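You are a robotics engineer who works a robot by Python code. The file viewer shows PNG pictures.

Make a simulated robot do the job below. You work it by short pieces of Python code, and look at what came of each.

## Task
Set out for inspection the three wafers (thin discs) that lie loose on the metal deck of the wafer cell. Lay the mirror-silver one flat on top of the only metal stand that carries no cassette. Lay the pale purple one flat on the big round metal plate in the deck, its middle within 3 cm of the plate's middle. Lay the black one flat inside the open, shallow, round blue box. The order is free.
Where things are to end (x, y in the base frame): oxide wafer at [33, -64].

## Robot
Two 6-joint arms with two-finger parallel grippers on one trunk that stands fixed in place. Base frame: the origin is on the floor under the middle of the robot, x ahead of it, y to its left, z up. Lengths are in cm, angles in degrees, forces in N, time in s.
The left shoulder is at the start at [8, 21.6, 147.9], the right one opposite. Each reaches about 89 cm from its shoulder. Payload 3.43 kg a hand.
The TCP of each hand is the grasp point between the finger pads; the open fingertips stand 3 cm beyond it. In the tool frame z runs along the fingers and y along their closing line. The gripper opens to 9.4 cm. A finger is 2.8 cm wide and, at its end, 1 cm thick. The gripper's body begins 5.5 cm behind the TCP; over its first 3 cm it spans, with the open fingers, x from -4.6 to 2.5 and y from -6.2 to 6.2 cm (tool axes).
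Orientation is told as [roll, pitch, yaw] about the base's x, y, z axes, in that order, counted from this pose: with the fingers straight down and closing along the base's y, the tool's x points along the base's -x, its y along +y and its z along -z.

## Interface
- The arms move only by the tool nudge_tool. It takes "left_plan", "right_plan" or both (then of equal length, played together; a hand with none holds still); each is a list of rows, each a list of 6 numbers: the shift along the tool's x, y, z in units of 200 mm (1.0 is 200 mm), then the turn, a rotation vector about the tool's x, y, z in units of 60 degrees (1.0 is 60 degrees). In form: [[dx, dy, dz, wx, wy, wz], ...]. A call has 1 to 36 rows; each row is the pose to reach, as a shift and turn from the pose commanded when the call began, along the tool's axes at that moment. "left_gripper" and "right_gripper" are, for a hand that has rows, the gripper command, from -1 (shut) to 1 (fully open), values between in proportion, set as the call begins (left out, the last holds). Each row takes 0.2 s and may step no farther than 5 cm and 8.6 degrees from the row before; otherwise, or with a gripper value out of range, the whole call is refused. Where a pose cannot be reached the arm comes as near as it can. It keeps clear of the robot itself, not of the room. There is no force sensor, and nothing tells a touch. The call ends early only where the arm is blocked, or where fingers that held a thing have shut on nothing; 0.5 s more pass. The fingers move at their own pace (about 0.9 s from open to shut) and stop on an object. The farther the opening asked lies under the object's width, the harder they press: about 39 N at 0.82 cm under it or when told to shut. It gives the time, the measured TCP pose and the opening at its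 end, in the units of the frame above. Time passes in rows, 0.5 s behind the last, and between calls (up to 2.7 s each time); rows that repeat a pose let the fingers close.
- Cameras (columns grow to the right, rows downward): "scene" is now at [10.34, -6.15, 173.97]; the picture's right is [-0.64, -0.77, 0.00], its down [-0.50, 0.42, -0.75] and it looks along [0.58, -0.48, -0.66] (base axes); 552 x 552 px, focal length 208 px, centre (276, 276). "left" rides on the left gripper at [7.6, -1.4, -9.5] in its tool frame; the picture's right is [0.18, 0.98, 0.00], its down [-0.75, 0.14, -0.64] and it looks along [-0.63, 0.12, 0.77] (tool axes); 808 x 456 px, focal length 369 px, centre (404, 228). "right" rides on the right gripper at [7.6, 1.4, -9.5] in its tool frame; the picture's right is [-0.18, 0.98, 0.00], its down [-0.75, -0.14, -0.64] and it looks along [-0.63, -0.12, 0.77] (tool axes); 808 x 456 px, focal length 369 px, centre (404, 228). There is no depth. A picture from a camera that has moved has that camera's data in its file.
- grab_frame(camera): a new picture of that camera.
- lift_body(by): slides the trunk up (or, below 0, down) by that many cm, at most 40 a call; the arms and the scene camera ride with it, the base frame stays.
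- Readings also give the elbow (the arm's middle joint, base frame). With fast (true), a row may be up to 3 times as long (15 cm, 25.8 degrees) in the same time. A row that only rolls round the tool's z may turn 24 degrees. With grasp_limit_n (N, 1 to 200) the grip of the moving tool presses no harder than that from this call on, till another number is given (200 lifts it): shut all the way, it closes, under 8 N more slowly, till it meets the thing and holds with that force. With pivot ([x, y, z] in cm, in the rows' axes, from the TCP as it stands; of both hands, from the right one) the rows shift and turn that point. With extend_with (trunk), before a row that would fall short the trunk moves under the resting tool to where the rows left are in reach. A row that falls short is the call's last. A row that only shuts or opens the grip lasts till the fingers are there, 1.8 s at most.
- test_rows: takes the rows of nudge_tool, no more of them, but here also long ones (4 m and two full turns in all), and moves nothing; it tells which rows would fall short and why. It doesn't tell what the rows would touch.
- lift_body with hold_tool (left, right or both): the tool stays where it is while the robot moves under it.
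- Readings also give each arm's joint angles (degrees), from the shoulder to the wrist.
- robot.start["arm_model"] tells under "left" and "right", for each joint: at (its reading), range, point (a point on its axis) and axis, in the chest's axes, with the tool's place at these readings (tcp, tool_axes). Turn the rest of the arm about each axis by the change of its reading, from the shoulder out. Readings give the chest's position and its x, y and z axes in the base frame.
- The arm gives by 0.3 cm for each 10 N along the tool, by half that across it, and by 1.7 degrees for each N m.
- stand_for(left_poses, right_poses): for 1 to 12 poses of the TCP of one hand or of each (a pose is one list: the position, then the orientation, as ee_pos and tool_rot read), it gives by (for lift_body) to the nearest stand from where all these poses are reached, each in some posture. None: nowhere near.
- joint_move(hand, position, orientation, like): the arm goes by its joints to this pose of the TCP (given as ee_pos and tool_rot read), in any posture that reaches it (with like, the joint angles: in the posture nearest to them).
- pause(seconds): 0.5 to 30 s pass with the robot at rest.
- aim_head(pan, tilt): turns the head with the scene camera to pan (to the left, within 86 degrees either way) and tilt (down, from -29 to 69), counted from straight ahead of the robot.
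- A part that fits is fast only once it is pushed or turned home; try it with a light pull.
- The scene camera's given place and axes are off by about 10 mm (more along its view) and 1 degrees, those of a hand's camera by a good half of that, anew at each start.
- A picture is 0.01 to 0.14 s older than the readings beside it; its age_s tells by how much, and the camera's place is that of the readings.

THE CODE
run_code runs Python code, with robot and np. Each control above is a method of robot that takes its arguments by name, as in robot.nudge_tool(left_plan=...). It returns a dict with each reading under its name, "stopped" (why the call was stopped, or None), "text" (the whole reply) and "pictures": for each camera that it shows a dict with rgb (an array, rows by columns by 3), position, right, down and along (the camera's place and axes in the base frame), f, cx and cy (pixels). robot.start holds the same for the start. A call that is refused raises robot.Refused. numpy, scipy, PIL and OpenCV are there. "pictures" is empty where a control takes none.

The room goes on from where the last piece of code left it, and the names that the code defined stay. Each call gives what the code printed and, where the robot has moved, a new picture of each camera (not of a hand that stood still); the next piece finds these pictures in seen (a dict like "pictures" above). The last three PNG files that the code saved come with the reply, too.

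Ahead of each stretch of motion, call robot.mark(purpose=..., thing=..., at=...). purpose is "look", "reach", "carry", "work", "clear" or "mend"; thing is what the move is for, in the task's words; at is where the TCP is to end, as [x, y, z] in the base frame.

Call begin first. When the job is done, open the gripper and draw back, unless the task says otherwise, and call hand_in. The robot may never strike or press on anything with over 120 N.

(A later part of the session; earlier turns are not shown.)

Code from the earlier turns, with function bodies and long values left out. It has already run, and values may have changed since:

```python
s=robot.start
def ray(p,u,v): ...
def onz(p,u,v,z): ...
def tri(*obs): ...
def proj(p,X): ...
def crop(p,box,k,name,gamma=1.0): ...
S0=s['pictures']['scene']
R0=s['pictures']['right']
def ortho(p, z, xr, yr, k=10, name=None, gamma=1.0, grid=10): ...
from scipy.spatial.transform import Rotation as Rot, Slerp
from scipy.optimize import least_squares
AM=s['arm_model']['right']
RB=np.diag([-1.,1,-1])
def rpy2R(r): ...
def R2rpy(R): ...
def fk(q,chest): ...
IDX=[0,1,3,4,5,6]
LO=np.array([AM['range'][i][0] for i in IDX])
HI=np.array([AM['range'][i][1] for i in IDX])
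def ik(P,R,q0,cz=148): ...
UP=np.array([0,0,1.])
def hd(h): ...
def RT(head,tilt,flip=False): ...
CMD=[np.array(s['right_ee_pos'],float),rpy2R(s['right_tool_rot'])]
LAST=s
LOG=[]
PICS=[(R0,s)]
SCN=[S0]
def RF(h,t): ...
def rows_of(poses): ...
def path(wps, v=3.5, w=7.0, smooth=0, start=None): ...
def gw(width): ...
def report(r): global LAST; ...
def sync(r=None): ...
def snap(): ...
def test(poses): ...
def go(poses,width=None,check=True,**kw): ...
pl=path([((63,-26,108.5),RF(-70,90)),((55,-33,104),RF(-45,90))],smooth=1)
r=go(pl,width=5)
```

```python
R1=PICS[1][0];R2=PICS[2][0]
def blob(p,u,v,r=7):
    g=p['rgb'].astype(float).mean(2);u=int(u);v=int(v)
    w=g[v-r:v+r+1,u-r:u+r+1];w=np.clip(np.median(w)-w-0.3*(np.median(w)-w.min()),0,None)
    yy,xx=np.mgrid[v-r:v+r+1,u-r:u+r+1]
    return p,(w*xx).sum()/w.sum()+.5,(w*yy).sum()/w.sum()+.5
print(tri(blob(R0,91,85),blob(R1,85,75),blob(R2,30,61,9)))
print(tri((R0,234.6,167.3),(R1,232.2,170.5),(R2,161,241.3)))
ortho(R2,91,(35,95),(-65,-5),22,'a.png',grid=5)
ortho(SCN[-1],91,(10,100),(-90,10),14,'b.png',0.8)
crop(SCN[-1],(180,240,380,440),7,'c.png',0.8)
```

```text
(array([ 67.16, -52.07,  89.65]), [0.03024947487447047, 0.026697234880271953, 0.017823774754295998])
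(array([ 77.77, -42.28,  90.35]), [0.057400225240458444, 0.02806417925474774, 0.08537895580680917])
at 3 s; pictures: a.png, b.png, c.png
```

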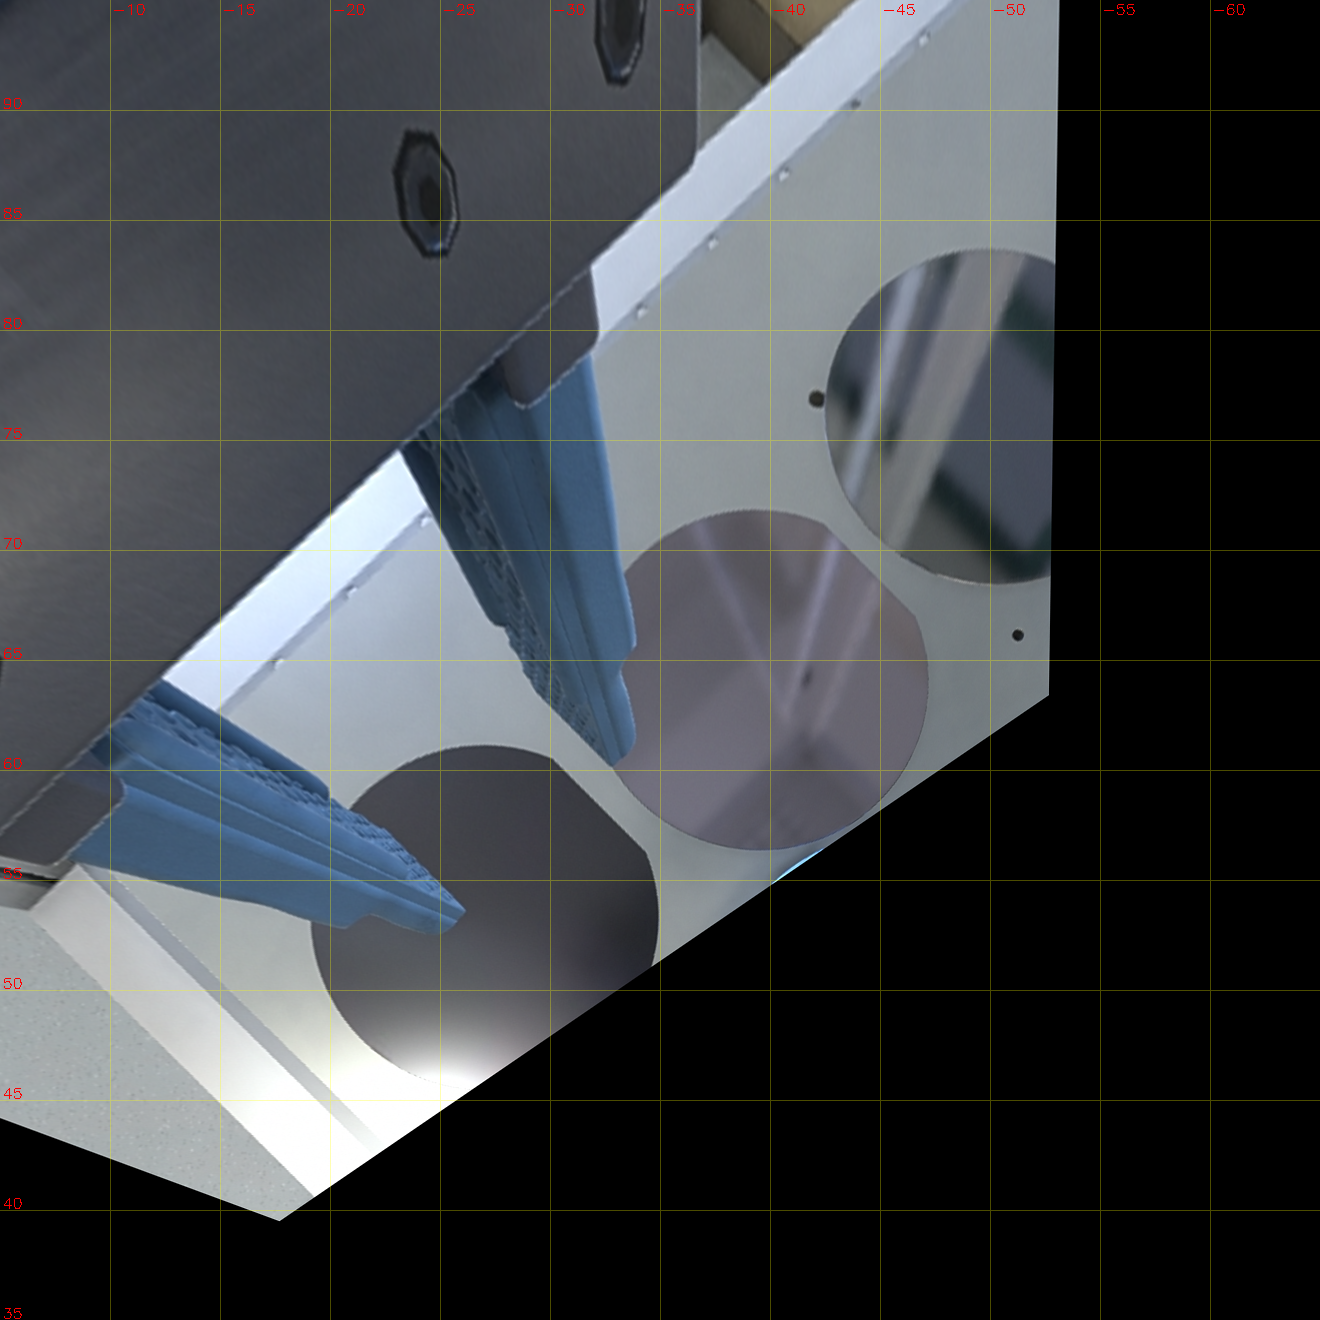

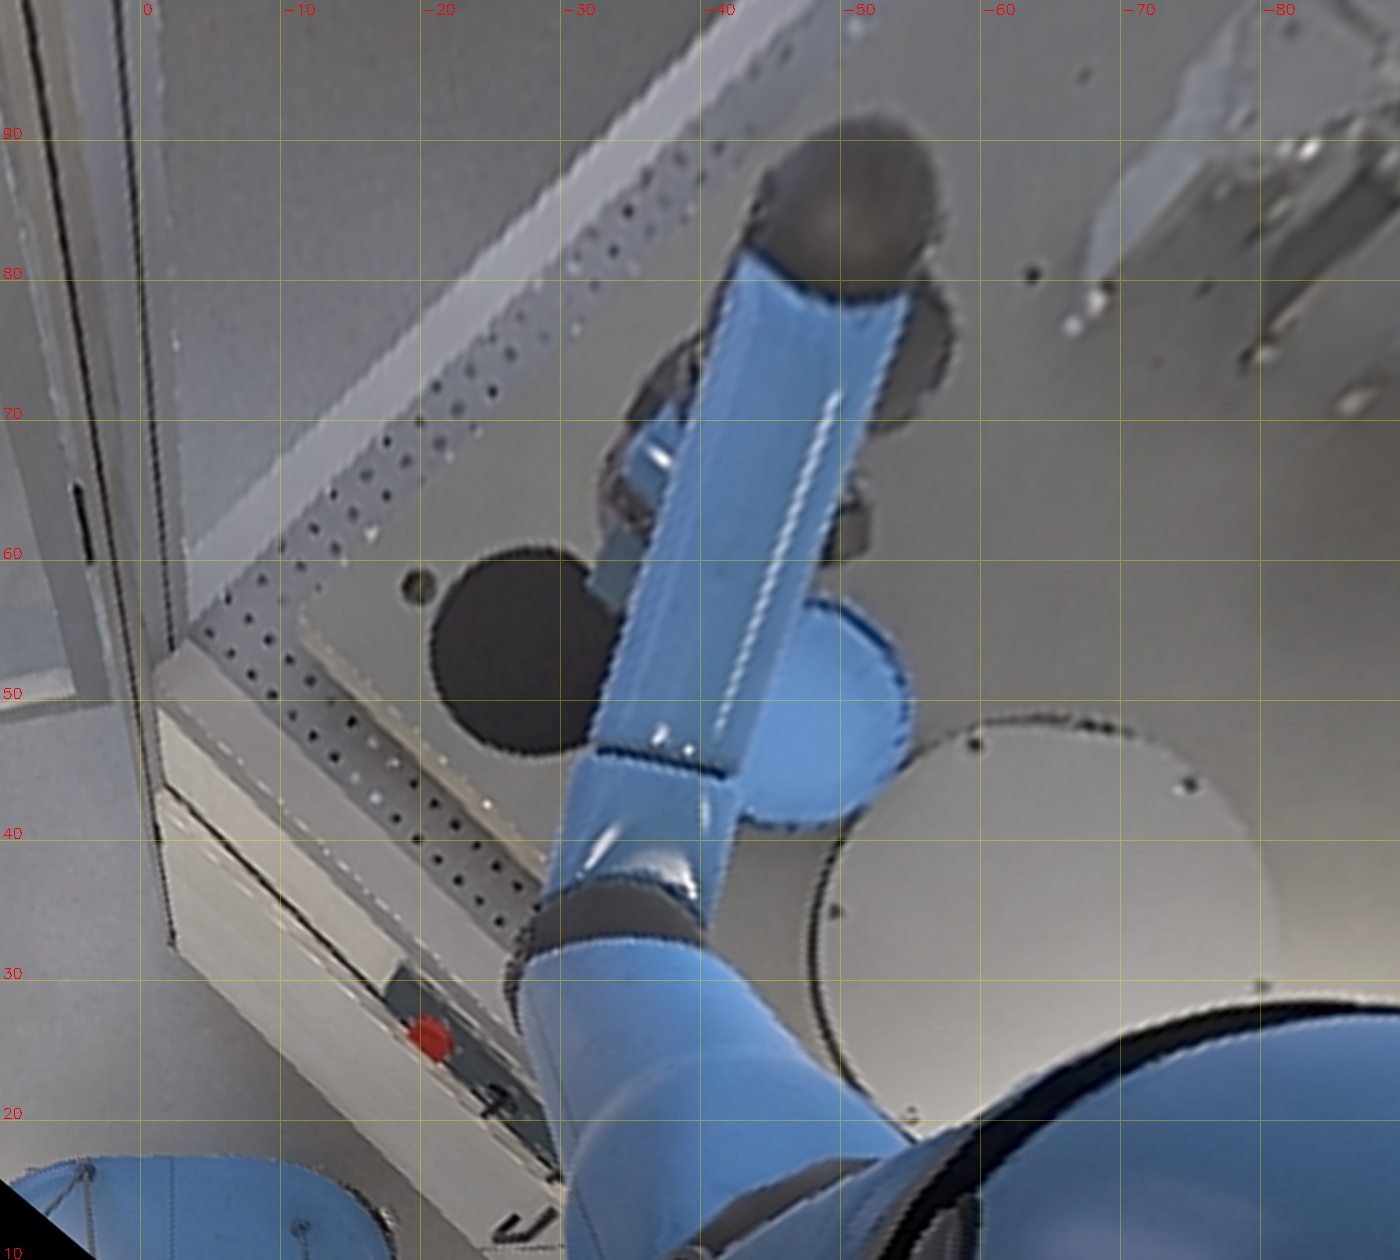

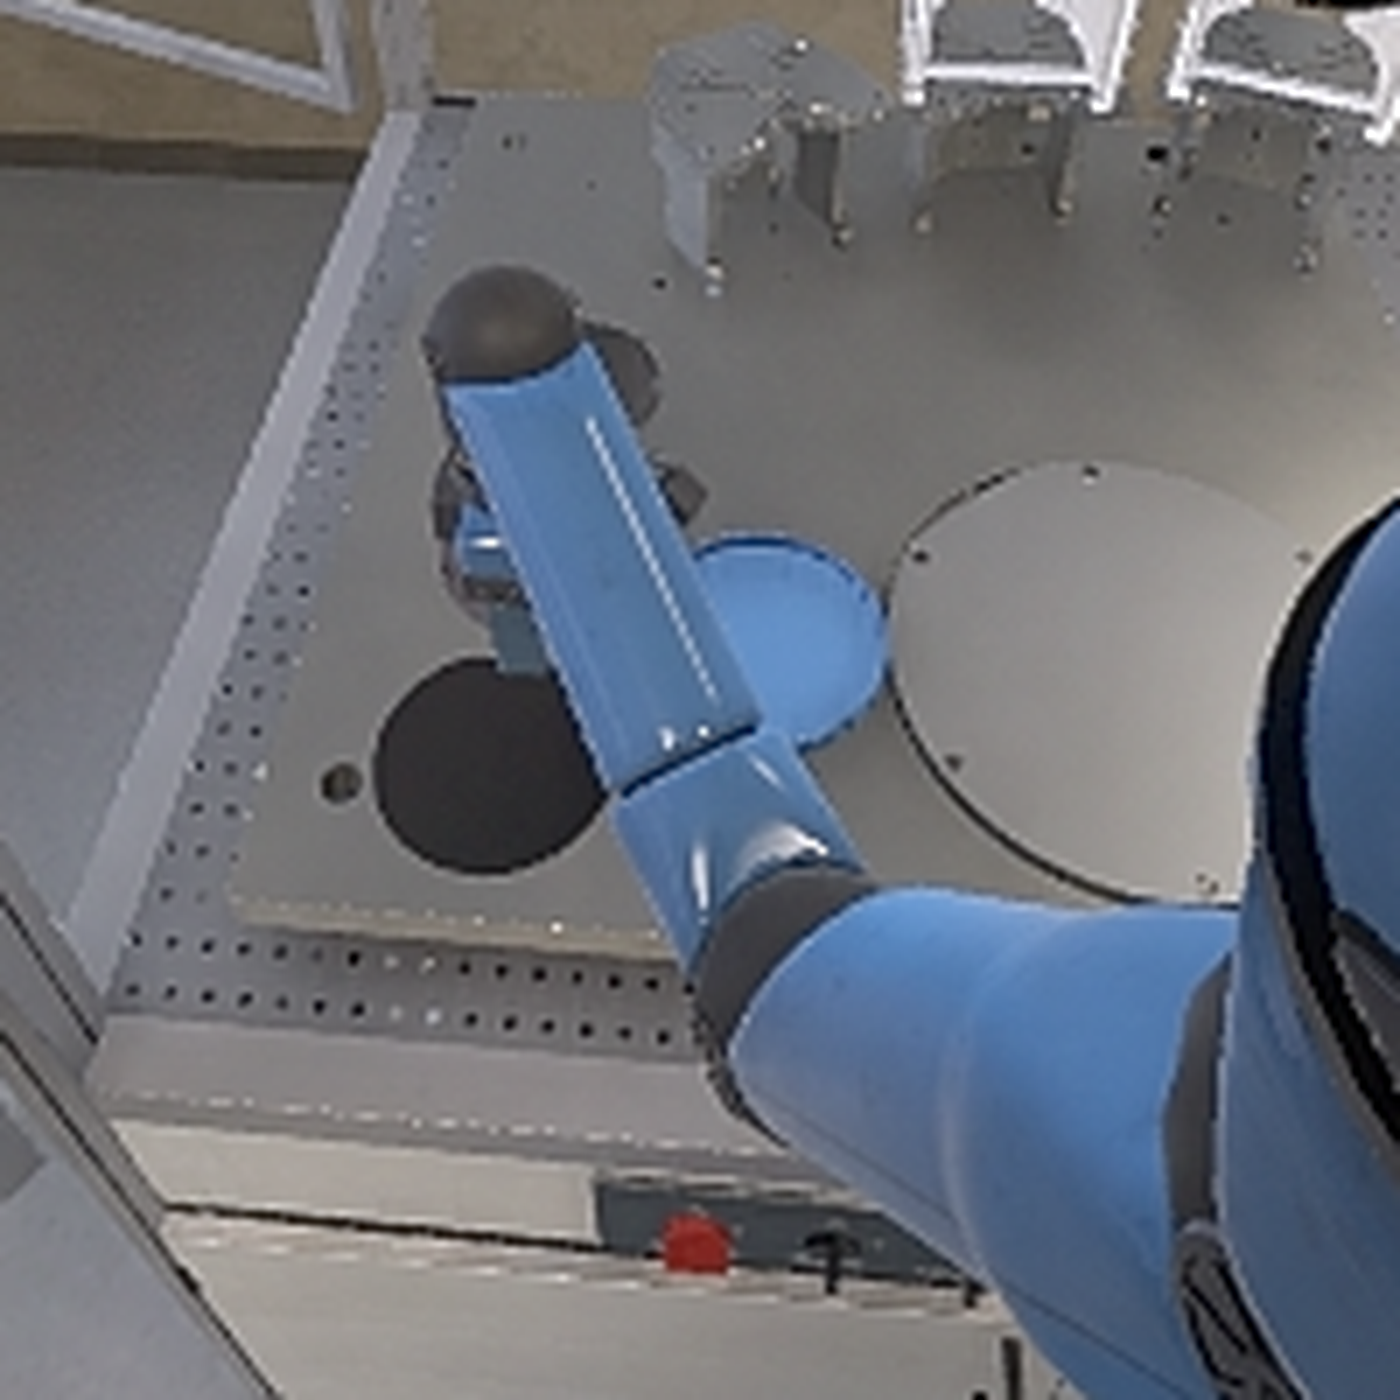

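```python
from scipy.ndimage import map_coordinates, gaussian_filter
def circle_edges(p,c,z,rad=7.5,span=0.7,n=180,thr=6):
    img=gaussian_filter(p['rgb'].astype(float),(0.7,0.7,0));out=[]
    rs=np.linspace(rad-span,rad+span,71)
    for a in np.linspace(0,2*np.pi,n,endpoint=False):
        X=np.stack([c[0]+rs*np.cos(a),c[1]+rs*np.sin(a),np.full_like(rs,z)],1)
        uv=proj(p,X)
        if uv.min()<2 or uv[:,0].max()>img.shape[1]-2 or uv[:,1].max()>img.shape[0]-2: continue
        v=np.stack([map_coordinates(img[...,k],[uv[:,1]-.5,uv[:,0]-.5],order=1) for k in range(3)],1)
        g=np.linalg.norm(np.gradient(v,axis=0),axis=1)/np.linalg.norm(np.gradient(uv,axis=0),axis=1)
        g=gaussian_filter(g,2);i=g.argmax()
        if g[i]>thr and 3<i<67: out.append(uv[i])
    return np.array(out)
def onzs(p,uv,z):
    d=p['along']+np.outer((uv[:,0]-p['cx'])/p['f'],p['right'])+np.outer((uv[:,1]-p['cy'])/p['f'],p['down'])
    return p['position']+d*((z-p['position'][2])/d[:,2])[:,None]
def fitcirc(p,uv,z,c,rad=None,tol=0.12):
    X=onzs(p,uv,z)[:,:2]
    f=lambda x:np.linalg.norm(X-x[:2],axis=1)-(rad or x[2])
    r=least_squares(f,[c[0],c[1],7.6],loss='cauchy',f_scale=0.05)
    k=abs(f(r.x))<tol
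    return r.x,uv[k],f(r.x)[k].std()
OBS=[]
for pi,wi,c in [(0,0,(76.6,-50)),(0,1,(64.9,-39.3)),(1,0,(76.6,-50)),(1,1,(64.9,-39.3)),(2,0,(76.1,-50.1)),(2,1,(64.1,-39.5)),(2,2,(53.3,-27))]:
    p=PICS[pi][0];uv=circle_edges(p,c,91,7.65);x,uv,sd=fitcirc(p,uv,91,c);print(pi,wi,x,len(uv),sd);OBS.append((pi,wi,uv))
crop(R2,(290,100,590,330),5,'a.png',0.8)
crop(R0,(260,90,660,330),4,'b.png',0.8)
for p,r in (PICS[0],PICS[2]):
    P=np.array(r['right_ee_pos']);R=rpy2R(r['right_tool_rot']);w=r['right_width']/2
    print([ (x,sy,proj(p,P+R@[x,sy*w,3])) for x in(1.4,-1.4) for sy in(-1,1)])
```

```text
0 0 [ 76.76 -49.79   7.58] 138 0.05338891665140746
0 1 [ 64.85 -39.29   7.55] 87 0.024502271037417624
1 0 [ 76.69 -49.83   7.57] 141 0.05013366879801442
1 1 [ 64.73 -39.33   7.58] 87 0.02287996426803143
2 0 [ 76.12 -50.06   7.61] 101 0.04177093272445868
2 1 [ 64.1  -39.44   7.74] 107 0.032264108477283414
2 2 [ 53.28 -27.02   7.87] 92 0.02231479944692824
[(1.4, -1, array([280.63, 164.22])), (1.4, 1, array([527.64, 122.02])), (-1.4, -1, array([305.93, 219.38])), (-1.4, 1, array([525.71, 186.24]))]
[(1.4, -1, array([328.35, 153.67])), (1.4, 1, array([460.97, 130.75])), (-1.4, -1, array([348.94, 211.42])), (-1.4, 1, array([466.88, 193.42]))]
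at 3 s; pictures: a.png, b.png
```

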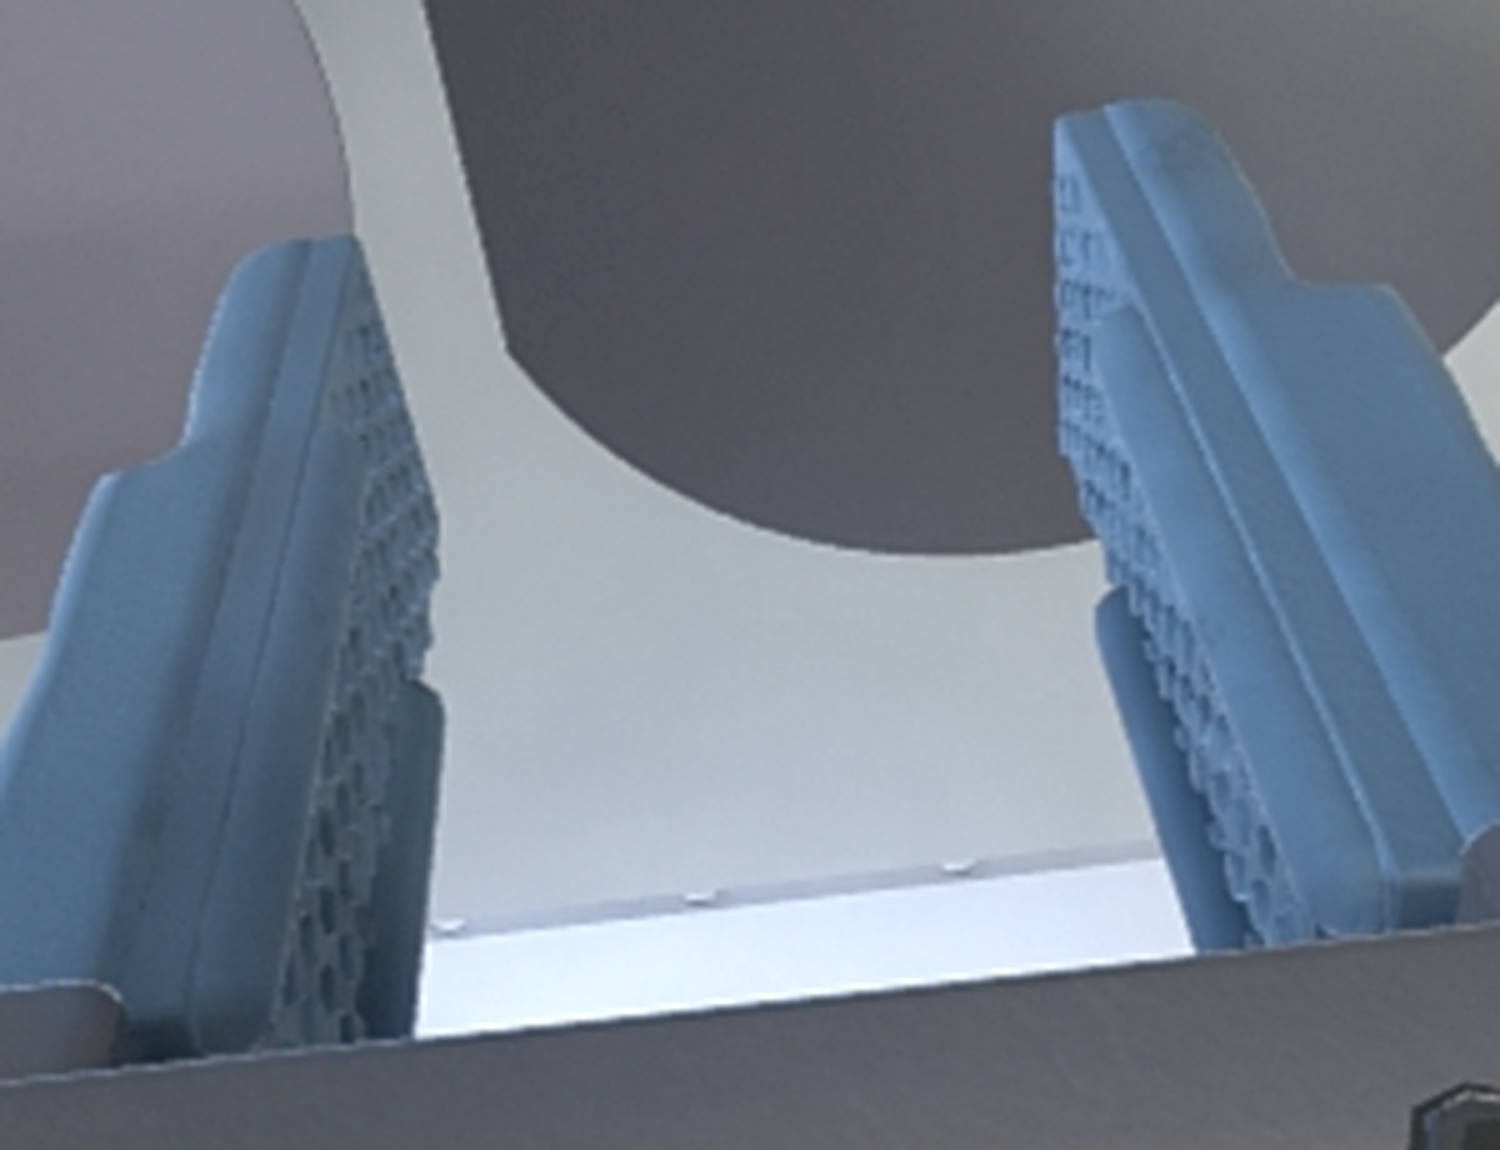

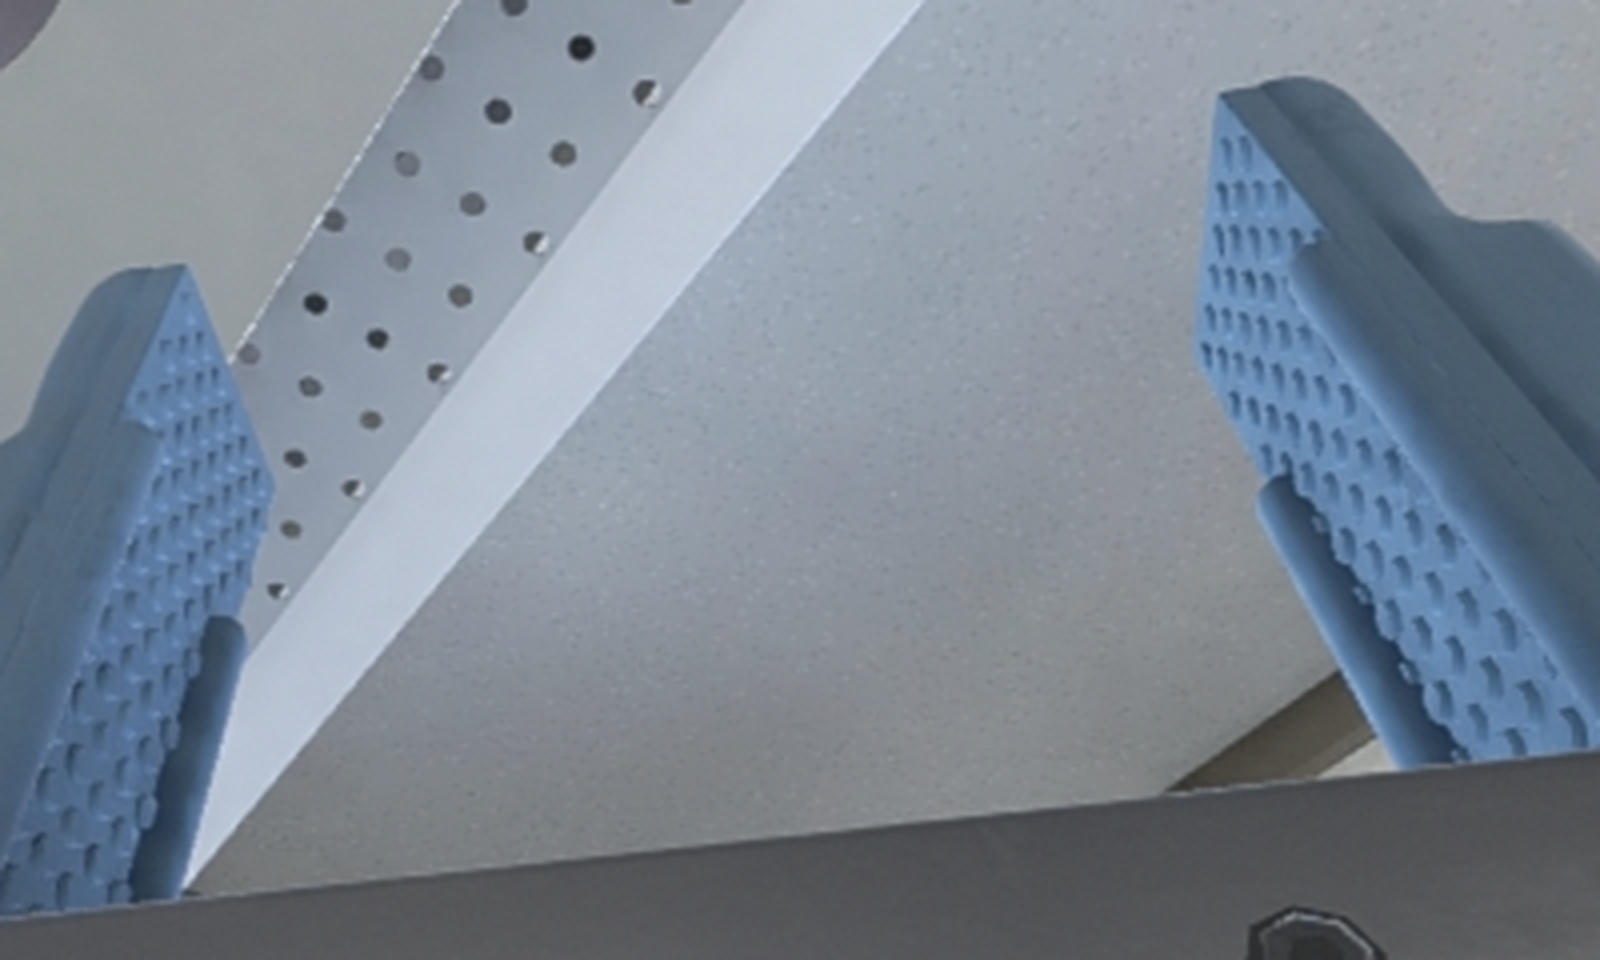

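```python
def toolcam(p,r):
    P=np.array(r['right_ee_pos']);R=rpy2R(r['right_tool_rot'])
    return R.T@(p['position']-P),R.T@np.stack([p['right'],p['down'],p['along']],1)
for p,r in PICS: print(toolcam(p,r)[0])
TC0=np.mean([toolcam(p,r)[0] for p,r in PICS],0);RC0=Rot.from_matrix([toolcam(p,r)[1] for p,r in PICS]).mean().as_matrix()
def corr(p,m):
    Rc=np.stack([p['right'],p['down'],p['along']],1);Rt=Rc@RC0.T
    Rn=Rc@Rot.from_rotvec(np.radians(m[3:6])).as_matrix()
    q=dict(p);q.update(position=p['position']+Rt@m[:3],right=Rn[:,0],down=Rn[:,1],along=Rn[:,2],f=p['f']*(1+m[6]/100));return q
TP=dict(position=TC0,right=RC0[:,0],down=RC0[:,1],along=RC0[:,2],f=368.8,cx=404,cy=228)
TIPS=[((1,-4.705),(306.5,156)),((1,4.705),(565,113.5)),((-1,-4.705),(328.75,212.5)),((-1,4.705),(559,180)),((1,-2.51),(361.4,147)),((1,2.51),(501,123.4)),((-1,-2.51),(378,204)),((-1,2.51),(501.6,189))]
HOLES=[[(0,)+blob(R0,91,85)[1:],(1,)+blob(R1,85,75)[1:],(2,)+blob(R2,30,61,9)[1:]],[(0,234.6,167.3),(1,232.2,170.5),(2,161,241.3)]]
def res(x,fs=0.1,rs=0.02):
    m=x[:7];zw,zd,rad,hw,tz,dy=x[7:13];C=x[13:19].reshape(3,2);H=x[19:23].reshape(2,2)
    cams=[corr(PICS[i][0],m) for i in range(3)];out=[]
    for pi,wi,uv in OBS:
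        out+=list((np.linalg.norm(onzs(cams[pi],uv,zw)[:,:2]-C[wi],axis=1)-rad)/0.15)
    for h,ob in zip(H,HOLES):
        for pi,u,v in ob: out+=list((proj(cams[pi],[h[0],h[1],zd])-[u,v])/0.6)
    t=corr(TP,m)
    for (sx,y),uv in TIPS: out+=list((proj(t,[sx*hw,y+np.sign(y)*dy,tz])-uv)/0.8)
    out+=list(m[:3]/0.5)+list(m[3:6]/0.6)+[m[6]/fs,(rad-7.5)/rs,(hw-1.4)/.1,(tz-3)/.1,dy/.15,(zw-zd-.1)/.2]
    return np.array(out)
x0=np.r_[np.zeros(7),91,91,7.5,1.4,3,0,76.5,-50,64.5,-39.3,53.3,-27,67,-52,77.7,-42.3]
for fs,rs in[(3,.5),(.01,.5),(3,.02),(.01,.02)]:
    r=least_squares(res,x0,args=(fs,rs));sd=np.sqrt(np.diag(np.linalg.inv(r.jac.T@r.jac)));print(fs,rs,r.cost,'\n',r.x,'\n',sd)
MNT=r.x[:7]
```

```text
[ 7.73  1.37 -9.6 ]
[ 7.51  1.51 -9.46]
[ 7.58  1.55 -9.52]
3 0.5 29.567166051142284 
 [ -0.11  -1.11  -0.15   0.29  -0.67  -0.46  -0.54  92.18  92.13   7.47
   1.4    3.     0.11  76.15 -50.87  64.4  -40.47  53.98 -28.59  66.53
 -51.95  76.87 -43.05] 
 [0.09 0.05 0.15 0.1  0.15 0.11 0.56 0.13 0.14 0.01 0.02 0.1  0.03 0.05
 0.04 0.04 0.03 0.06 0.05 0.05 0.06 0.07 0.06]
0.01 0.5 30.030743001773164 
 [ -0.05  -1.07  -0.22   0.27  -0.77  -0.44  -0.    92.18  92.11   7.47
   1.4    3.01   0.12  76.17 -50.88  64.42 -40.49  54.01 -28.6   66.55
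 -51.98  76.89 -43.07] 
 [0.06 0.03 0.13 0.1  0.1  0.11 0.01 0.13 0.14 0.01 0.02 0.1  0.03 0.05
 0.04 0.03 0.02 0.05 0.05 0.05 0.05 0.07 0.05]
3 0.02 30.434057103344514 
 [ -0.08  -1.11  -0.17   0.24  -0.65  -0.46  -0.53  92.19  92.13   7.48
   1.4    3.     0.12  76.17 -50.88  64.41 -40.48  53.98 -28.58  66.54
 -51.96  76.89 -43.05] 
 [0.09 0.05 0.15 0.1  0.15 0.11 0.56 0.13 0.14 0.01 0.02 0.1  0.03 0.05
 0.04 0.04 0.03 0.06 0.05 0.05 0.06 0.07 0.06]
0.01 0.02 30.888636409687653 
 [ -0.02  -1.07  -0.24   0.22  -0.75  -0.44  -0.    92.18  92.12   7.48
   1.41   3.01   0.12  76.19 -50.9   64.42 -40.5   54.01 -28.59  66.55
 -51.99  76.91 -43.07] 
 [0.06 0.03 0.13 0.09 0.1  0.11 0.01 0.13 0.14 0.01 0.02 0.1  0.03 0.04
 0.04 0.03 0.02 0.05 0.05 0.05 0.05 0.07 0.05]
at 3 s; pictures: none, as the robot has not moved
```

```python
def HC(i=-1): return corr(PICS[i][0],MNT)
def camtcp(i=-1):
    p=PICS[i][0];Rt=np.stack([p['right'],p['down'],p['along']],1)@RC0.T
    return p['position']-Rt@np.array([7.6,1.42,-9.5]),Rt
for i in range(3):print(camtcp(i)[0],R2rpy(camtcp(i)[1]),PICS[i][1]['right_ee_pos'],PICS[i][1]['right_tool_rot'])
ortho(HC(0),92.15,(55,95),(-50,-10),25,'a.png',grid=5)
ortho(HC(2),92.15,(35,85),(-55,-5),25,'b.png',grid=5,gamma=1.6)
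c=HC(0)
hs=[(429,10),(419.3,43.5),(413.5,75.3),(405.3,102),(401,128.3),(447.3,25.3),(436.7,56.7),(388.3,90.7),(384.5,117.7),(361.7,131),(339,165.7),(354.3,174.7),(378,141),(430.5,87.3),(465,39.5),(337.5,186.5),(333.7,204.5)]
X=np.array([onz(c,u,v,92.15) for u,v in hs]);print(np.c_[(X[:,0]-X[:,1])/2**.5,(X[:,0]+X[:,1])/2**.5])
crop(R2,(560,0,808,330),4,'c.png',1.5)
```

```text
[ 68.21 -21.57 116.24] [-0.01 -0.05  0.01] [68.33, -21.52, 116.13] [0.0, 0.0, 0.0]
[ 66.83 -22.79 114.86] [-0.08 -0.03  4.91] [66.76, -22.87, 114.9] [0.0, -0.1, 4.9]
[ 55.14 -32.74 104.02] [ 0.08 -0.32 44.98] [55.22, -32.86, 104.0] [0.0, -0.3, 45.0]
[[61.57 32.18]
 [64.   32.98]
 [66.4  34.07]
 [68.79 34.83]
 [71.17 35.95]
 [61.6  34.07]
 [64.   34.82]
 [68.81 32.96]
 [71.18 34.05]
 [73.6  32.93]
 [78.33 32.92]
 [78.38 34.79]
 [73.6  34.81]
 [66.38 35.94]
 [61.59 35.94]
 [80.74 34.01]
 [83.17 34.79]]
at 3 s; pictures: a.png, b.png, c.png
```

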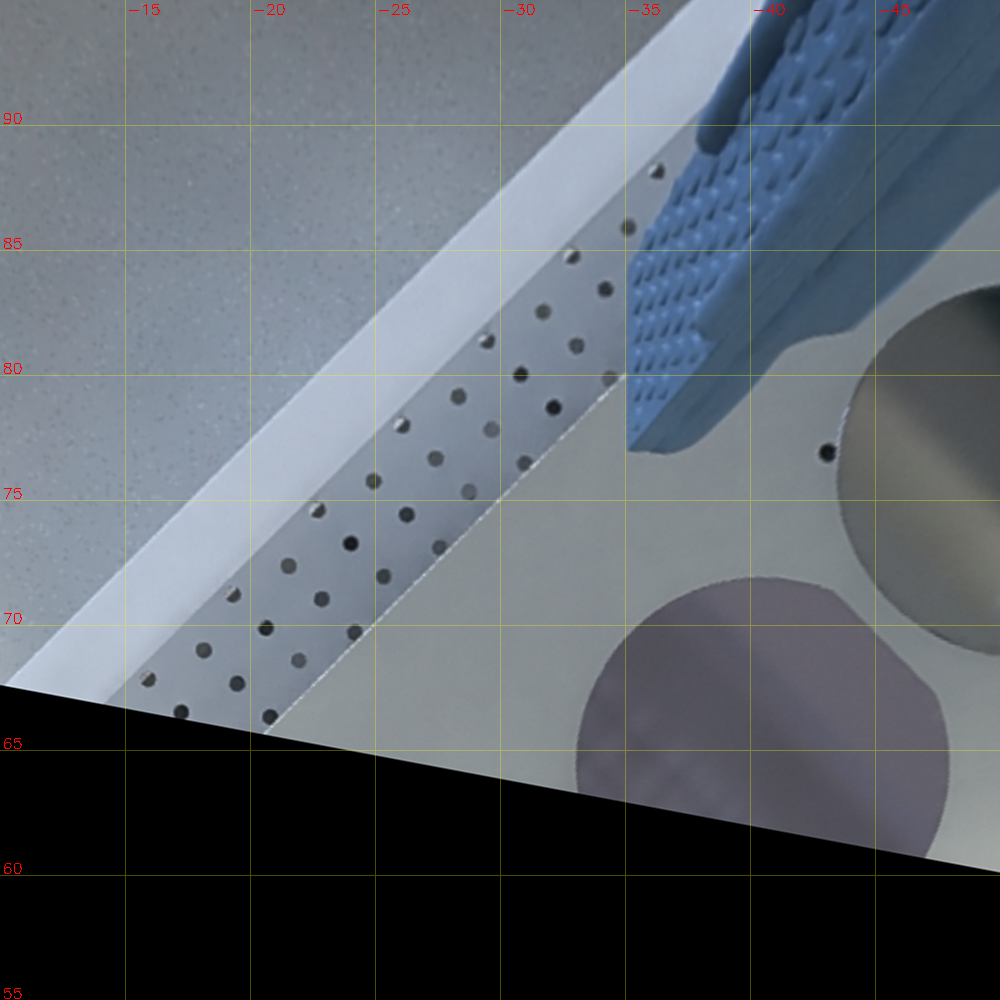

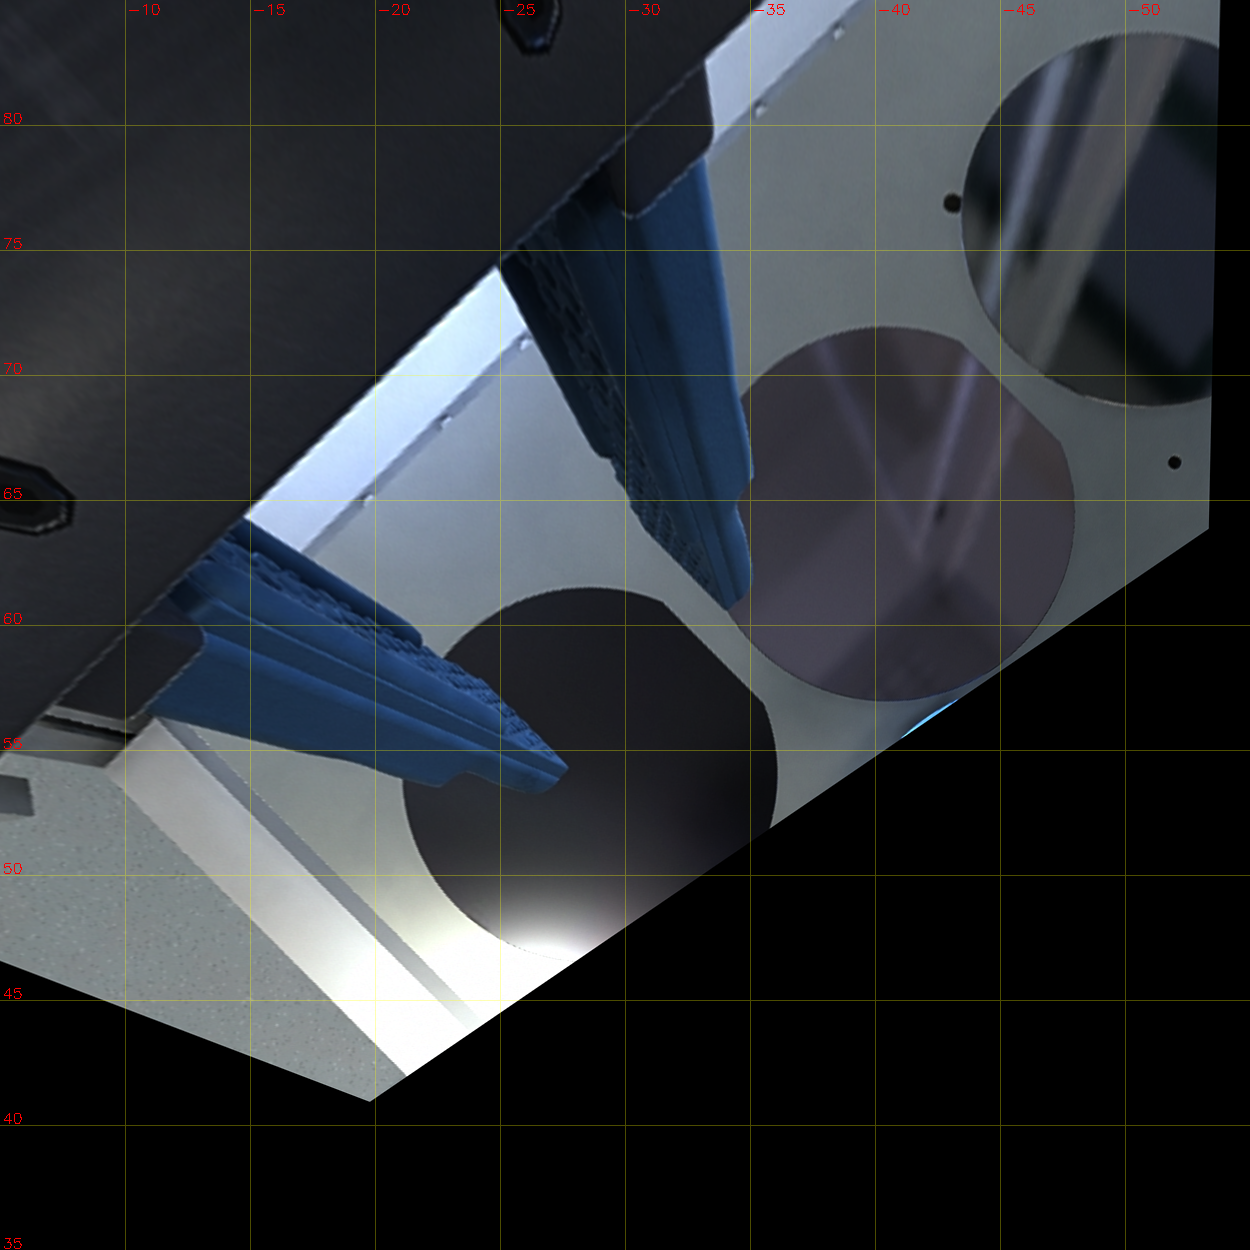

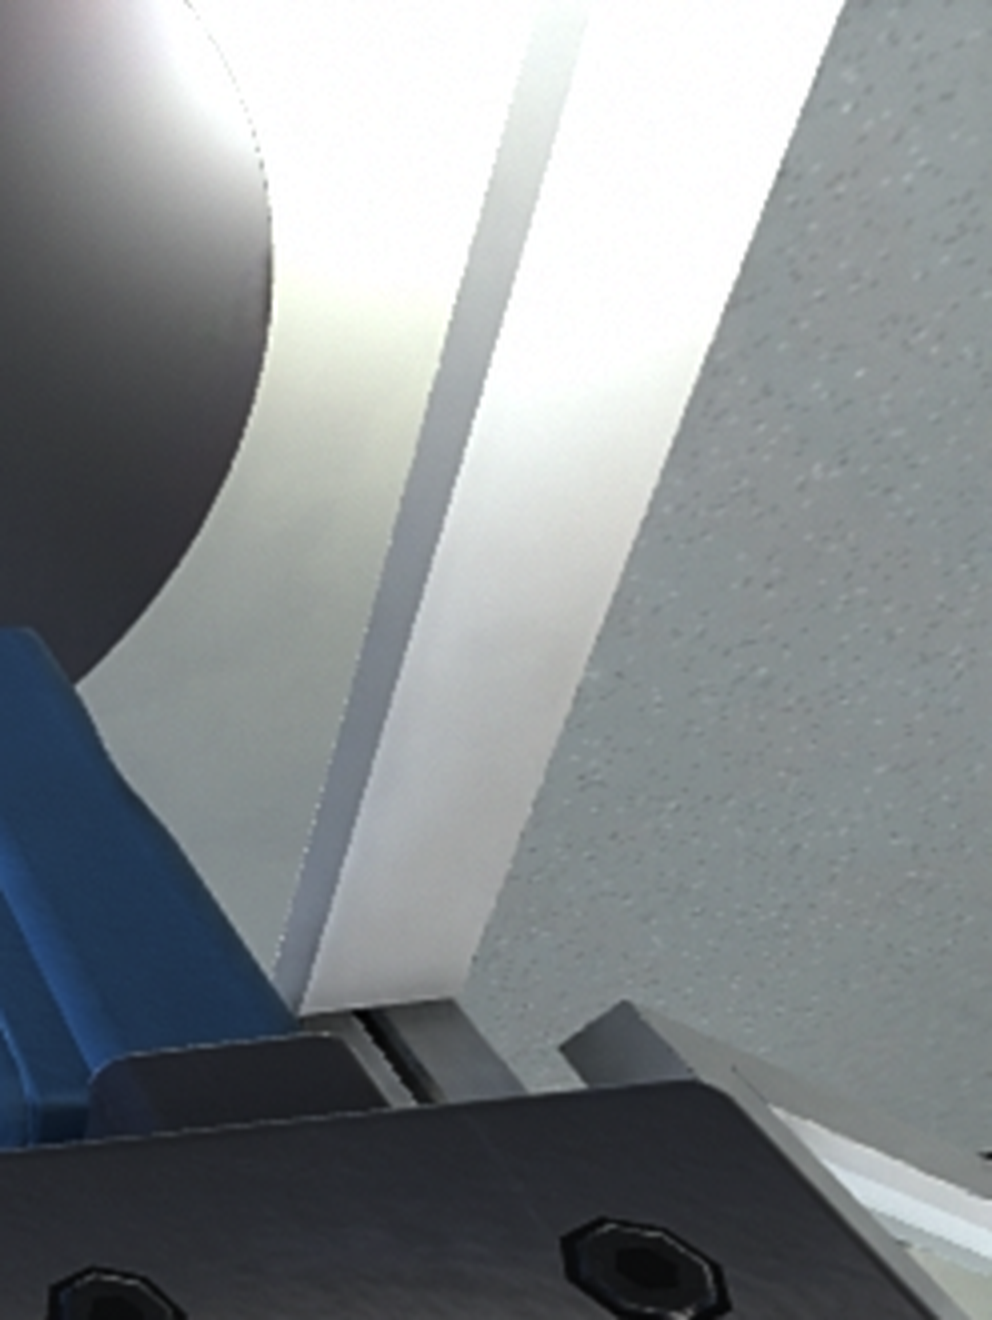

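```python
ZD=92.12
A=hd(-45);B=hd(45)
def W(a,b,z): return A*a+B*b+UP*z
def ab(X): X=np.array(X);return np.stack([X@A,X@B,X[...,2]],-1)
S2=SCN[-1]
def cors(p,m):
    Rc=np.stack([p['right'],p['down'],p['along']],1);Rn=Rc@Rot.from_rotvec(np.radians(m[3:6])).as_matrix()
    q=dict(p);q.update(position=p['position']+Rc@m[:3],right=Rn[:,0],down=Rn[:,1],along=Rn[:,2]);return q
SO=[]
for p,c,ct in[(S0,(76.2,-50.6),(76.19,-50.9)),(S2,(53.5,-28.2),(54.01,-28.59))]:
    uv=circle_edges(p,c,91,7.5,span=1.2,thr=4);x,uv,sd=fitcirc(p,uv,91,c,tol=.25);print(x,len(uv),sd);SO.append((p,uv,np.array(ct)))
h1=onz(HC(0),87.3,219.7,ZD);h2=np.array([66.55,-51.99,ZD]);h3=onz(HC(0),134.3,298.3,ZD)
SP=[(S0,h1,(170+521/5,190+452/5)),(S0,h2,(170+519/5,190+572/5)),(S0,h3,(170+472/5,190+381/5))]
def rs_(m):
    o=[]
    for p,uv,c in SO:o+=list((np.linalg.norm(onzs(cors(p,m),uv,92.18)[:,:2]-c,axis=1)-7.5)/.4)
    for p,X,uv in SP:o+=list((proj(cors(p,m),X)-uv)/.5)
    return np.r_[o,m[:3]/[1,1,1.5],m[3:]/1]
r=least_squares(rs_,np.zeros(6));SM=r.x;print(SM,r.cost)
def SC(i=-1):return cors(SCN[i],SM)
def orthoab(p,z,ar,br,k=10,name=None,gamma=1.0,grid=5):
    q=dict(p)
    for key in('position','right','down','along'):q[key]=ab(p[key])
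    return ortho(q,z,ar,br,k,name,gamma,grid)
orthoab(SC(),ZD,(30,90),(-45,45),16,'a.png',.8)
orthoab(HC(2),ZD,(40,70),(5,45),30,'b.png',1.5)
orthoab(SC(),ZD,(90,145),(-25,30),20,'c.png',.8)
print(ab(HC(2)['position']),ab(SC()['position']),ab([33,-64,0]),ab([54.01,-28.59,0]),ab([64.42,-40.5,0]),ab([76.19,-50.9,0]),ab([8,-21.6,0]))
```

```text
[ 76.01 -50.51   7.5 ] 156 0.1041749991362417
[ 53.49 -28.13   7.5 ] 122 0.07554376900884083
[ 0.1  -0.49  0.4   0.24  0.07  0.66] 10.394642816818127
[ 61.8    8.2  113.72] [ 12.28   2.87 174.08] [ 68.59 -21.92   0.  ] [58.41 17.97  0.  ] [74.19 16.91  0.  ] [89.87 17.88  0.  ] [20.93 -9.62  0.  ]
at 3 s; pictures: a.png, b.png, c.png
```

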